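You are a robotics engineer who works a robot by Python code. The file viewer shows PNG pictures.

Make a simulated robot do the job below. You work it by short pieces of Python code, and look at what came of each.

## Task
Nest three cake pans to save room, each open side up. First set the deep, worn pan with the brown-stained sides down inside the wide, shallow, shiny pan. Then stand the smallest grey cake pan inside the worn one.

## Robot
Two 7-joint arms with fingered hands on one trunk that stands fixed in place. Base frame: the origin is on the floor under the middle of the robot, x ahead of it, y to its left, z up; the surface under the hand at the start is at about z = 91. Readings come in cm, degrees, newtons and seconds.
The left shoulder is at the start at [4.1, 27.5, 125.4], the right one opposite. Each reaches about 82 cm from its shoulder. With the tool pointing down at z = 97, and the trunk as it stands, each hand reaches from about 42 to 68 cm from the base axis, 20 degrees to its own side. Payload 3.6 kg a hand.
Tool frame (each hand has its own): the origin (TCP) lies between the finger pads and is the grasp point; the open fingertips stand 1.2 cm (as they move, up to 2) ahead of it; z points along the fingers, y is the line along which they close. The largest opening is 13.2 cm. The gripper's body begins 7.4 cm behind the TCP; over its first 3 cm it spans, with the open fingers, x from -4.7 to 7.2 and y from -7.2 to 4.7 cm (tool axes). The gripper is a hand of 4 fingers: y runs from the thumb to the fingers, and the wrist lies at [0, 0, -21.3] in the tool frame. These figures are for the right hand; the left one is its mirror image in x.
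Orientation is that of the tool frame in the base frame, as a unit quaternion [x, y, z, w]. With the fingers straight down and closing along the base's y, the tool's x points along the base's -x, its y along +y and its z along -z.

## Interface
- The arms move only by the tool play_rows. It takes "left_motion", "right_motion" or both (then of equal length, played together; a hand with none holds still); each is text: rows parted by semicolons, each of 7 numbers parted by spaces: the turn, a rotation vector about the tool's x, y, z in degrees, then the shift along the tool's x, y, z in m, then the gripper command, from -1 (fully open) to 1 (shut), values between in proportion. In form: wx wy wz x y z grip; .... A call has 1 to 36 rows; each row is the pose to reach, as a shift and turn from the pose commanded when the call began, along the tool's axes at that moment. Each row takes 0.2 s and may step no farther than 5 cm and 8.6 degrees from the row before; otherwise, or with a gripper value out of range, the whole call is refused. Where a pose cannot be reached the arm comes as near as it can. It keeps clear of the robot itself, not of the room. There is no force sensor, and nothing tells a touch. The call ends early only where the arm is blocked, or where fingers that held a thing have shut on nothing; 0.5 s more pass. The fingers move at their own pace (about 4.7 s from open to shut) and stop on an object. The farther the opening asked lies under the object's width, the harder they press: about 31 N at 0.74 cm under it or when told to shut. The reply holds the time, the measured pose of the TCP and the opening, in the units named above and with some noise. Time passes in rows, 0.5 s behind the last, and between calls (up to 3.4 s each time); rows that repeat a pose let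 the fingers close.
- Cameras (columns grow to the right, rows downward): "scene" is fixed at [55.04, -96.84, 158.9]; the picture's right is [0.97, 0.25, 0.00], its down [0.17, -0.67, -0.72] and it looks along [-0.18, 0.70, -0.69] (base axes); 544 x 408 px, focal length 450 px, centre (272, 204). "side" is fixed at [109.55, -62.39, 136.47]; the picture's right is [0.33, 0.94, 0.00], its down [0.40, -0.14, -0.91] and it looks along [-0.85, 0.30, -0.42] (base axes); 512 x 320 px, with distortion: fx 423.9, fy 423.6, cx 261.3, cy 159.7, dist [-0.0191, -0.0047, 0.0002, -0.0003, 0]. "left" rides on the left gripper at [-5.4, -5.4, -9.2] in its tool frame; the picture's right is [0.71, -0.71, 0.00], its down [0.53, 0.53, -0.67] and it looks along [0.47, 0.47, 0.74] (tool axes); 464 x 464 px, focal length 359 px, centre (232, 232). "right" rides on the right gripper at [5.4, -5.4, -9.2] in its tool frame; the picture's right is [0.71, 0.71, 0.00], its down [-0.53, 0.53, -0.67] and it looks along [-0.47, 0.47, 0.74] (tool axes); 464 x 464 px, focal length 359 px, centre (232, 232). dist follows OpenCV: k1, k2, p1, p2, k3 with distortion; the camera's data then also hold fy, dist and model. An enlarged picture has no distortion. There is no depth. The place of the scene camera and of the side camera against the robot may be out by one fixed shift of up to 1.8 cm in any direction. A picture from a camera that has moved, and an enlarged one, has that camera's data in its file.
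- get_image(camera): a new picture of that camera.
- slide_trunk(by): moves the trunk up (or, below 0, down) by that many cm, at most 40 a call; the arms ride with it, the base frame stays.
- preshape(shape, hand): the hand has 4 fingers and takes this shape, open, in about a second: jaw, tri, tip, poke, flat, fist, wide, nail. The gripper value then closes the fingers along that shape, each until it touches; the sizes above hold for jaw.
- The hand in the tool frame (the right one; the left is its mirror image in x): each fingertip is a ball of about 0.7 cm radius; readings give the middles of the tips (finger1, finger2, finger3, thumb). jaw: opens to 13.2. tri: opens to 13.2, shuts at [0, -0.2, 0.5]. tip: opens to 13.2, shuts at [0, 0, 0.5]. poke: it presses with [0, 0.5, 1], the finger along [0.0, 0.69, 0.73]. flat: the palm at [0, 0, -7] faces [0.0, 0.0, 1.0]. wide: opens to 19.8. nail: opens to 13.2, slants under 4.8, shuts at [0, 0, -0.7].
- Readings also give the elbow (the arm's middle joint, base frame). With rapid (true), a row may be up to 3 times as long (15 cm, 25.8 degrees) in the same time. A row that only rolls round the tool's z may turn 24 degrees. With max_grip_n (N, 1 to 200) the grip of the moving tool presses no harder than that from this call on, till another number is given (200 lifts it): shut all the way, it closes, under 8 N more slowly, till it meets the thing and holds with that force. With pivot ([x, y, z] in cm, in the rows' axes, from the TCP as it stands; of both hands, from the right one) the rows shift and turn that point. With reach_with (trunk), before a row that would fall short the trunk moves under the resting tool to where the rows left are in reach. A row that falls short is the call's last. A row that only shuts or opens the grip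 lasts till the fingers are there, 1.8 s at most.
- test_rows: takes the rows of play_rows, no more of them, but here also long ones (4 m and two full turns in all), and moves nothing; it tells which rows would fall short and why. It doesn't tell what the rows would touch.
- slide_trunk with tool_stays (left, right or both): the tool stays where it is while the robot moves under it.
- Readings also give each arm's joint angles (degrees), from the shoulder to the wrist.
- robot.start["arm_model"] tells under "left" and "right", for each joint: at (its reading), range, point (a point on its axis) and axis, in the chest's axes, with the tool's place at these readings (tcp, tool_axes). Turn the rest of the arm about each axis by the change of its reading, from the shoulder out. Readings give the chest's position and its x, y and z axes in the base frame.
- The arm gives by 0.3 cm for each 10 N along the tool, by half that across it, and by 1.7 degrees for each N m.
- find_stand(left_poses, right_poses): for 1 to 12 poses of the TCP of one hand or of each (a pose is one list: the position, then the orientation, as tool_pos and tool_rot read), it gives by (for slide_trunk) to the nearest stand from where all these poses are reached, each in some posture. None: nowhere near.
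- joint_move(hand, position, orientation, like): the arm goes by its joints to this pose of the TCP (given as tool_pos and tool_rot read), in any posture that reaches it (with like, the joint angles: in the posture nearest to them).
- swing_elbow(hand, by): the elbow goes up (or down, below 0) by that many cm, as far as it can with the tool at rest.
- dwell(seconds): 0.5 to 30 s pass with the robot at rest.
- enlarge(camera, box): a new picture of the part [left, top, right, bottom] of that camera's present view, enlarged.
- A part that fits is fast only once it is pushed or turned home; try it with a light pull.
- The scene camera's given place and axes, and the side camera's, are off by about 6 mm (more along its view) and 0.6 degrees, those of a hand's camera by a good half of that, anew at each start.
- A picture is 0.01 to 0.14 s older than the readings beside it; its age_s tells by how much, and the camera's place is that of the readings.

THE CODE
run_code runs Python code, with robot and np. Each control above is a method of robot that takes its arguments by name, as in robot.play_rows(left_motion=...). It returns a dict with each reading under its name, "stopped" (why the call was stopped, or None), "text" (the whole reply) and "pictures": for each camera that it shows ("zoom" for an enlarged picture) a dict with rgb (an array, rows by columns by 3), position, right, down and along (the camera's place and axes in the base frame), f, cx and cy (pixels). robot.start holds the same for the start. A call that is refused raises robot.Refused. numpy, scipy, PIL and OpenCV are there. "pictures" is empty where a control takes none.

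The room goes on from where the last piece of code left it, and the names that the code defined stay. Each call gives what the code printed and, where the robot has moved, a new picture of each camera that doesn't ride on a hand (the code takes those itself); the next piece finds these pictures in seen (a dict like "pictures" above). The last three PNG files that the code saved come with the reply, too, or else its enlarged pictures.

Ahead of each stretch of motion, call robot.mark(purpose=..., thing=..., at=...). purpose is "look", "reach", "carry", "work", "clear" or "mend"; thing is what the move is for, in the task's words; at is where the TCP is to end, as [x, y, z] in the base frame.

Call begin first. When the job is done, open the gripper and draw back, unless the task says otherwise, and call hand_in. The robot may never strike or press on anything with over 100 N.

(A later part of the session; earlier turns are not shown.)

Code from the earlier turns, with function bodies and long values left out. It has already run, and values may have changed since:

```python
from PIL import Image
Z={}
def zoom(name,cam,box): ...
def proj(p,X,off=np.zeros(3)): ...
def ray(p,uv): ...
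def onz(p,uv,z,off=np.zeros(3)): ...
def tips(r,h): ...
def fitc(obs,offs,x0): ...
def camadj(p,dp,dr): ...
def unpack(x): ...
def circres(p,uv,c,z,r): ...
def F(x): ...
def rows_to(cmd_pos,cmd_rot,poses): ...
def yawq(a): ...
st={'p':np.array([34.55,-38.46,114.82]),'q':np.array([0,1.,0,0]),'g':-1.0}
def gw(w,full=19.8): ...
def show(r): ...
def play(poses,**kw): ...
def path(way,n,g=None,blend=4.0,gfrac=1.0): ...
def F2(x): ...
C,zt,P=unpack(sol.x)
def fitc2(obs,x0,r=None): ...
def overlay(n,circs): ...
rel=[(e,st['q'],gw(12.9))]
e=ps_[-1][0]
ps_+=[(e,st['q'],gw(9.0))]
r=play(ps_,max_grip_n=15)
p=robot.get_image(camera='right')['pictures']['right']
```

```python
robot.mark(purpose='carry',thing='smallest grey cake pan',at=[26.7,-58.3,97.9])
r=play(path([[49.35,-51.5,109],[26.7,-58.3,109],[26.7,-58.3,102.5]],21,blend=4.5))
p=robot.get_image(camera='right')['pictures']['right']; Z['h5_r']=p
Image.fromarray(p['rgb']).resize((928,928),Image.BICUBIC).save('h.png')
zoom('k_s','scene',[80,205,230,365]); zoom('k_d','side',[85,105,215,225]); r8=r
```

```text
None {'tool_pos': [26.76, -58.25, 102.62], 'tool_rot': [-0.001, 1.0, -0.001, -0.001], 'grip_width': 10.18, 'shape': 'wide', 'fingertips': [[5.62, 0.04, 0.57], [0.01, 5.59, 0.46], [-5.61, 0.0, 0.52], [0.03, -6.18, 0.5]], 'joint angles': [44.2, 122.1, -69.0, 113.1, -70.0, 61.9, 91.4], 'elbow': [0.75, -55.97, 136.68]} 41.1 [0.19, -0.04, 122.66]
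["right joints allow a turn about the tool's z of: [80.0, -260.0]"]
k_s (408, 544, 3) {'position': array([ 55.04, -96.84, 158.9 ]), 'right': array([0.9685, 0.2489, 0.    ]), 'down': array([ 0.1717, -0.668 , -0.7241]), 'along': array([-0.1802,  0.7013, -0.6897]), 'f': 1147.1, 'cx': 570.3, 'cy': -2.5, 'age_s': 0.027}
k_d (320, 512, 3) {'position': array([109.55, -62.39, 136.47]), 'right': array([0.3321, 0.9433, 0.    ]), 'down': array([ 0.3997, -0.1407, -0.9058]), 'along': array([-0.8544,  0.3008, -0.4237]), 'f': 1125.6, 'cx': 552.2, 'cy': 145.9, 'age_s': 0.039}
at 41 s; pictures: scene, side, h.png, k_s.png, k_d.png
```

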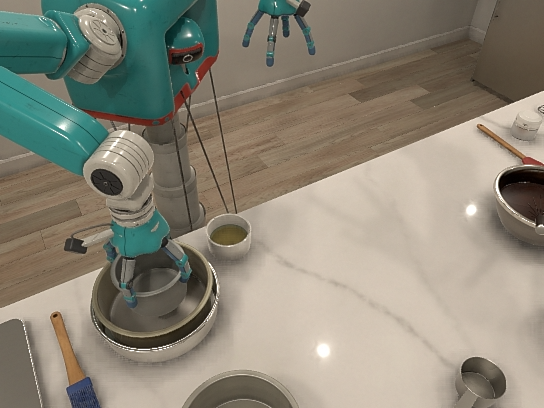

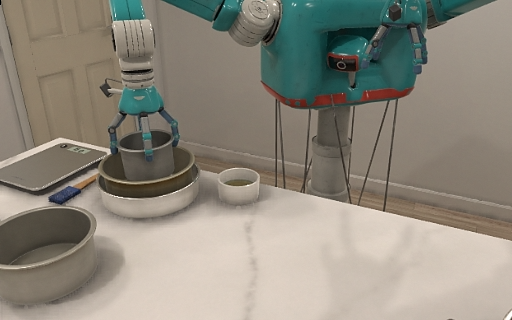

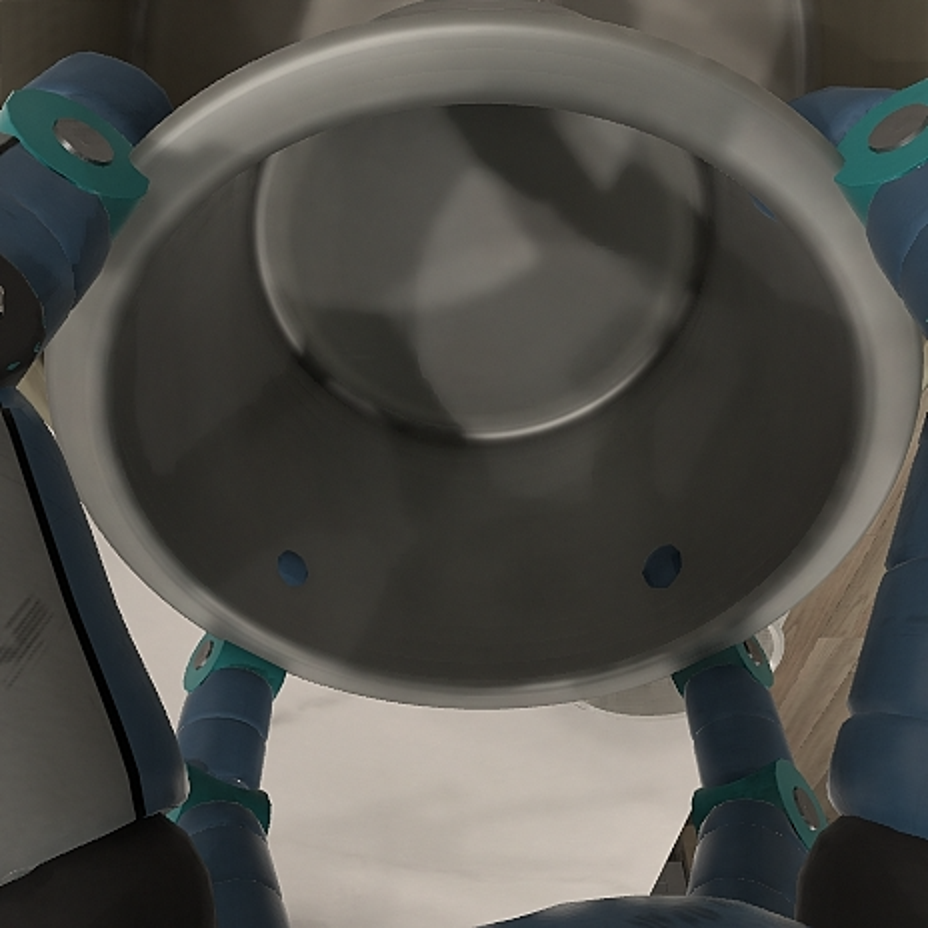

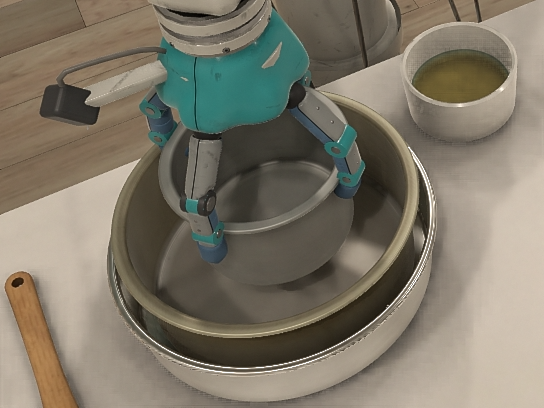

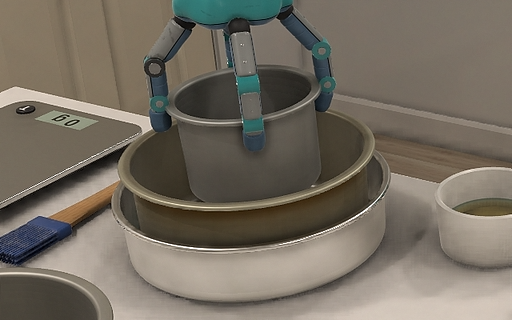

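```python
robot.mark(purpose='carry',thing='smallest grey cake pan',at=[26.7,-58.3,97.8])
r=play(path([[26.65,-58.35,97.75]],7))
p=robot.get_image(camera='right')['pictures']['right']; Z['h6_r']=p
Image.fromarray(p['rgb']).resize((928,928),Image.BICUBIC).save('h.png')
zoom('l_s','scene',[80,205,230,365]); zoom('l_d','side',[85,105,215,225]); r9=r
for n in ['l_s','l_d']: overlay(n,[(26.8,-58.25,98.67,5.87)])
```

```text
None {'tool_pos': [26.62, -58.34, 98.21], 'tool_rot': [0.0, 1.0, -0.002, 0.0], 'grip_width': 10.13, 'shape': 'wide', 'fingertips': [[5.62, 0.04, 0.57], [0.01, 5.59, 0.46], [-5.61, 0.0, 0.52], [0.03, -6.18, 0.5]], 'joint angles': [40.5, 117.9, -71.7, 112.9, -74.5, 55.3, 94.1], 'elbow': [2.22, -57.14, 135.36]} 43.0 [0.24, -0.02, 122.57]
["right joints allow a turn about the tool's z of: [80.0, -260.0]"]
l_s (408, 544, 3) {'position': array([ 55.04, -96.84, 158.9 ]), 'right': array([0.9685, 0.2489, 0.    ]), 'down': array([ 0.1717, -0.668 , -0.7241]), 'along': array([-0.1802,  0.7013, -0.6897]), 'f': 1147.1, 'cx': 570.3, 'cy': -2.5, 'age_s': 0.022}
l_d (320, 512, 3) {'position': array([109.55, -62.39, 136.47]), 'right': array([0.3321, 0.9433, 0.    ]), 'down': array([ 0.3997, -0.1407, -0.9058]), 'along': array([-0.8544,  0.3008, -0.4237]), 'f': 1125.6, 'cx': 552.2, 'cy': 145.9, 'age_s': 0.034}
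at 43 s; pictures: scene, side, l_d.png, o_l_s.png, o_l_d.png
```

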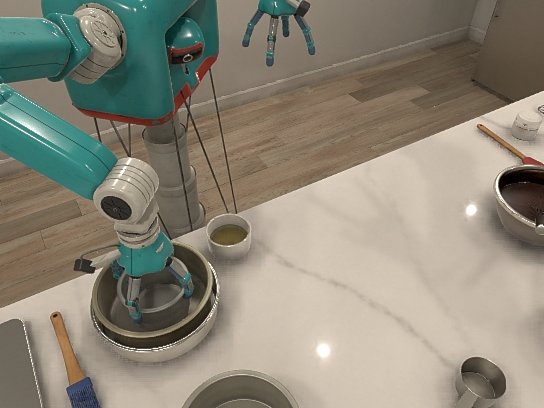

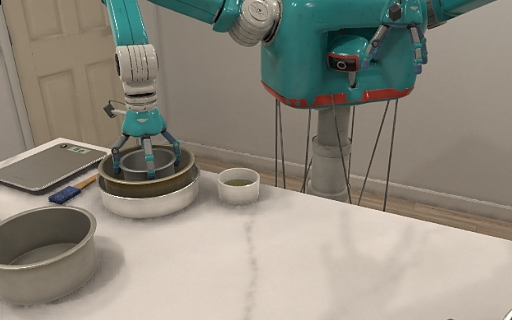

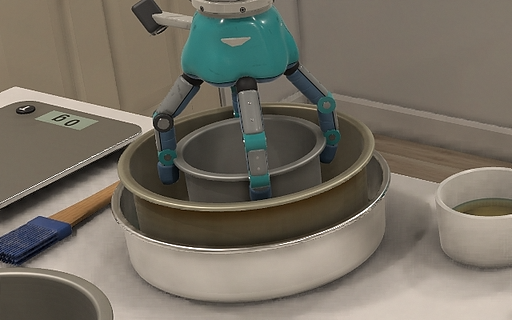

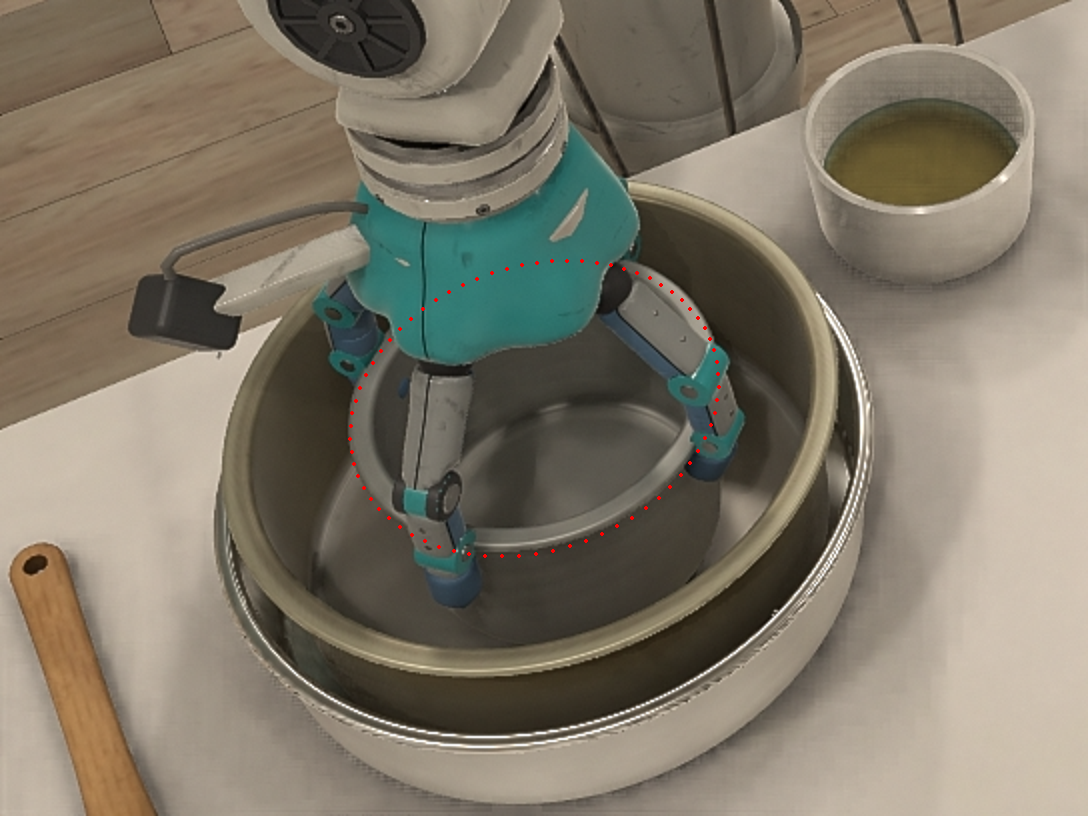

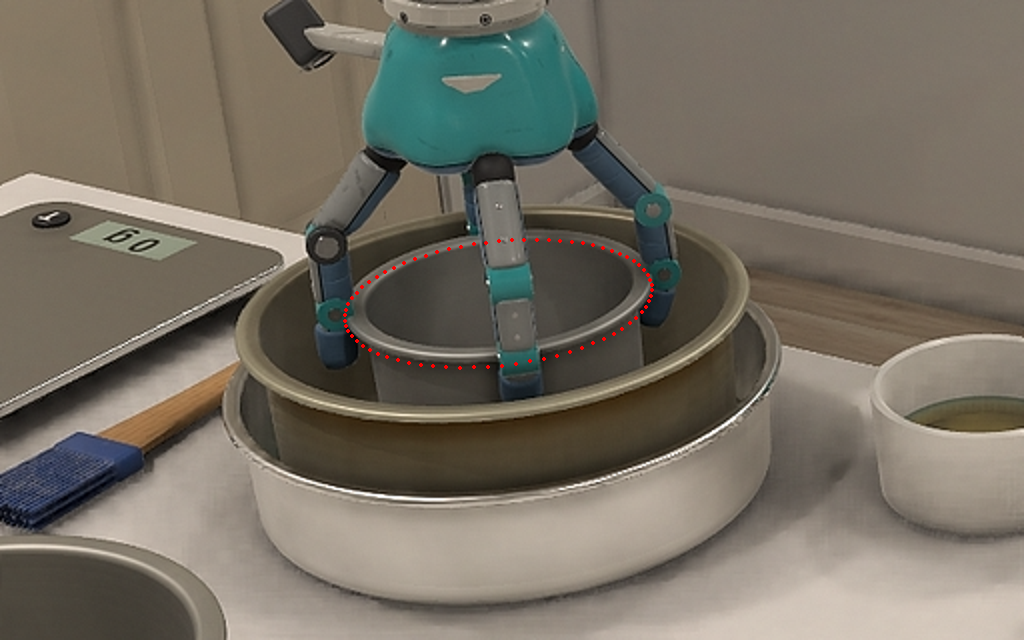

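```python
robot.mark(purpose='clear',thing='smallest grey cake pan',at=[30,-52,115])
e=st['p'].copy()
r=play([(e,st['q'],gw(13.2))])
rad=np.linalg.norm(np.array(r['right_fingertips'])[:,:2],axis=1)
if r['stopped'] is None and rad.min()>6.95 and rad.max()<7.6:
    r=play(path([[26.65,-58.35,108],[30,-52,115]],11,blend=4))
zoom('m_s','scene',[80,225,230,365]); zoom('m_d','side',[85,130,215,225]); r10=r
```

```text
None {'tool_pos': [26.66, -58.26, 97.86], 'tool_rot': [-0.001, 1.0, 0.0, -0.001], 'grip_width': 13.11, 'shape': 'wide', 'fingertips': [[7.43, 0.02, 0.41], [0.01, 7.39, 0.54], [-7.2, 0.09, 0.5], [-0.01, -7.28, 0.48]], 'joint angles': [40.4, 117.8, -71.9, 112.7, -74.3, 55.2, 93.6], 'elbow': [2.43, -57.03, 135.52]} 44.2 [0.27, -0.06, 122.56]
["right joints allow a turn about the tool's z of: [80.0, -260.0]"]
None {'tool_pos': [30.04, -52.04, 115.12], 'tool_rot': [-0.001, 1.0, 0.0, -0.001], 'grip_width': 13.13, 'shape': 'wide', 'fingertips': [[7.26, 0.05, 0.51], [0.04, 7.27, 0.45], [-7.2, 0.09, 0.5], [-0.01, -7.28, 0.48]], 'joint angles': [53.7, 119.7, -49.3, 113.6, -64.6, 87.1, 103.7], 'elbow': [1.49, -56.25, 136.76]} 47.1 [0.27, -0.07, 122.56]
["right joints allow a turn about the tool's z of: [70.0, -270.0]"]
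m_s (408, 544, 3) {'position': array([ 55.04, -96.84, 158.9 ]), 'right': array([0.9685, 0.2489, 0.    ]), 'down': array([ 0.1717, -0.668 , -0.7241]), 'along': array([-0.1802,  0.7013, -0.6897]), 'f': 1311.0, 'cx': 613.0, 'cy': -61.2, 'age_s': 0.044}
m_d (320, 512, 3) {'position': array([109.55, -62.39, 136.47]), 'right': array([0.3321, 0.9433, 0.    ]), 'down': array([ 0.3997, -0.1407, -0.9058]), 'along': array([-0.8544,  0.3008, -0.4237]), 'f': 1422.8, 'cx': 630.5, 'cy': 99.9, 'age_s': 0.022}
at 47 s; pictures: scene, side, m_s.png, m_d.png
```

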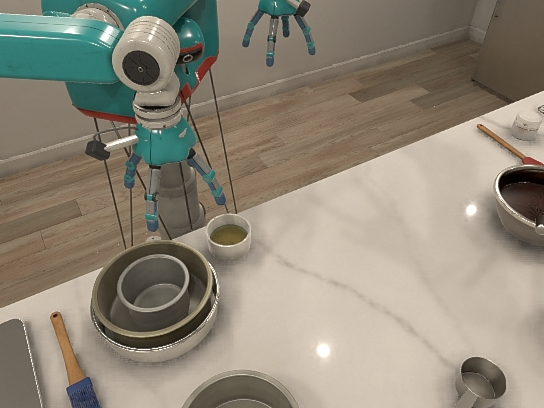

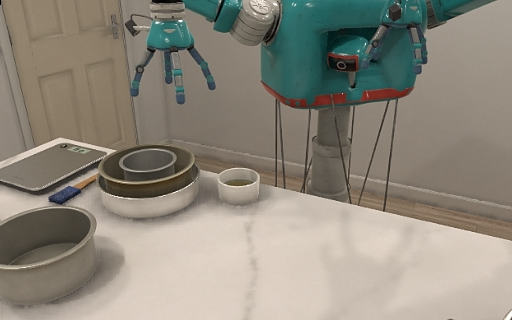

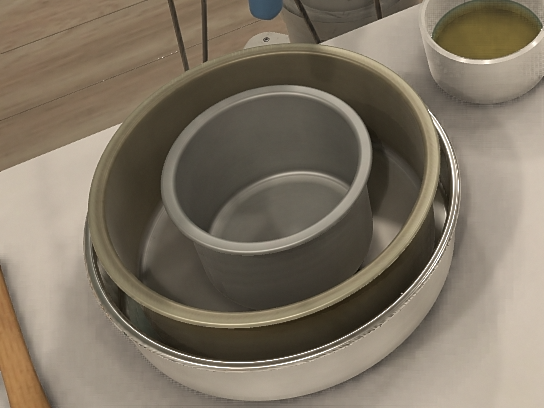

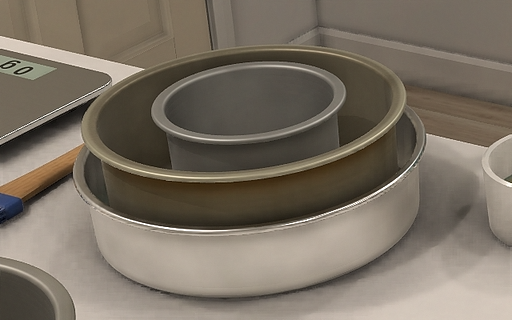

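Request:
hand_in()

```text
Handed in.
```

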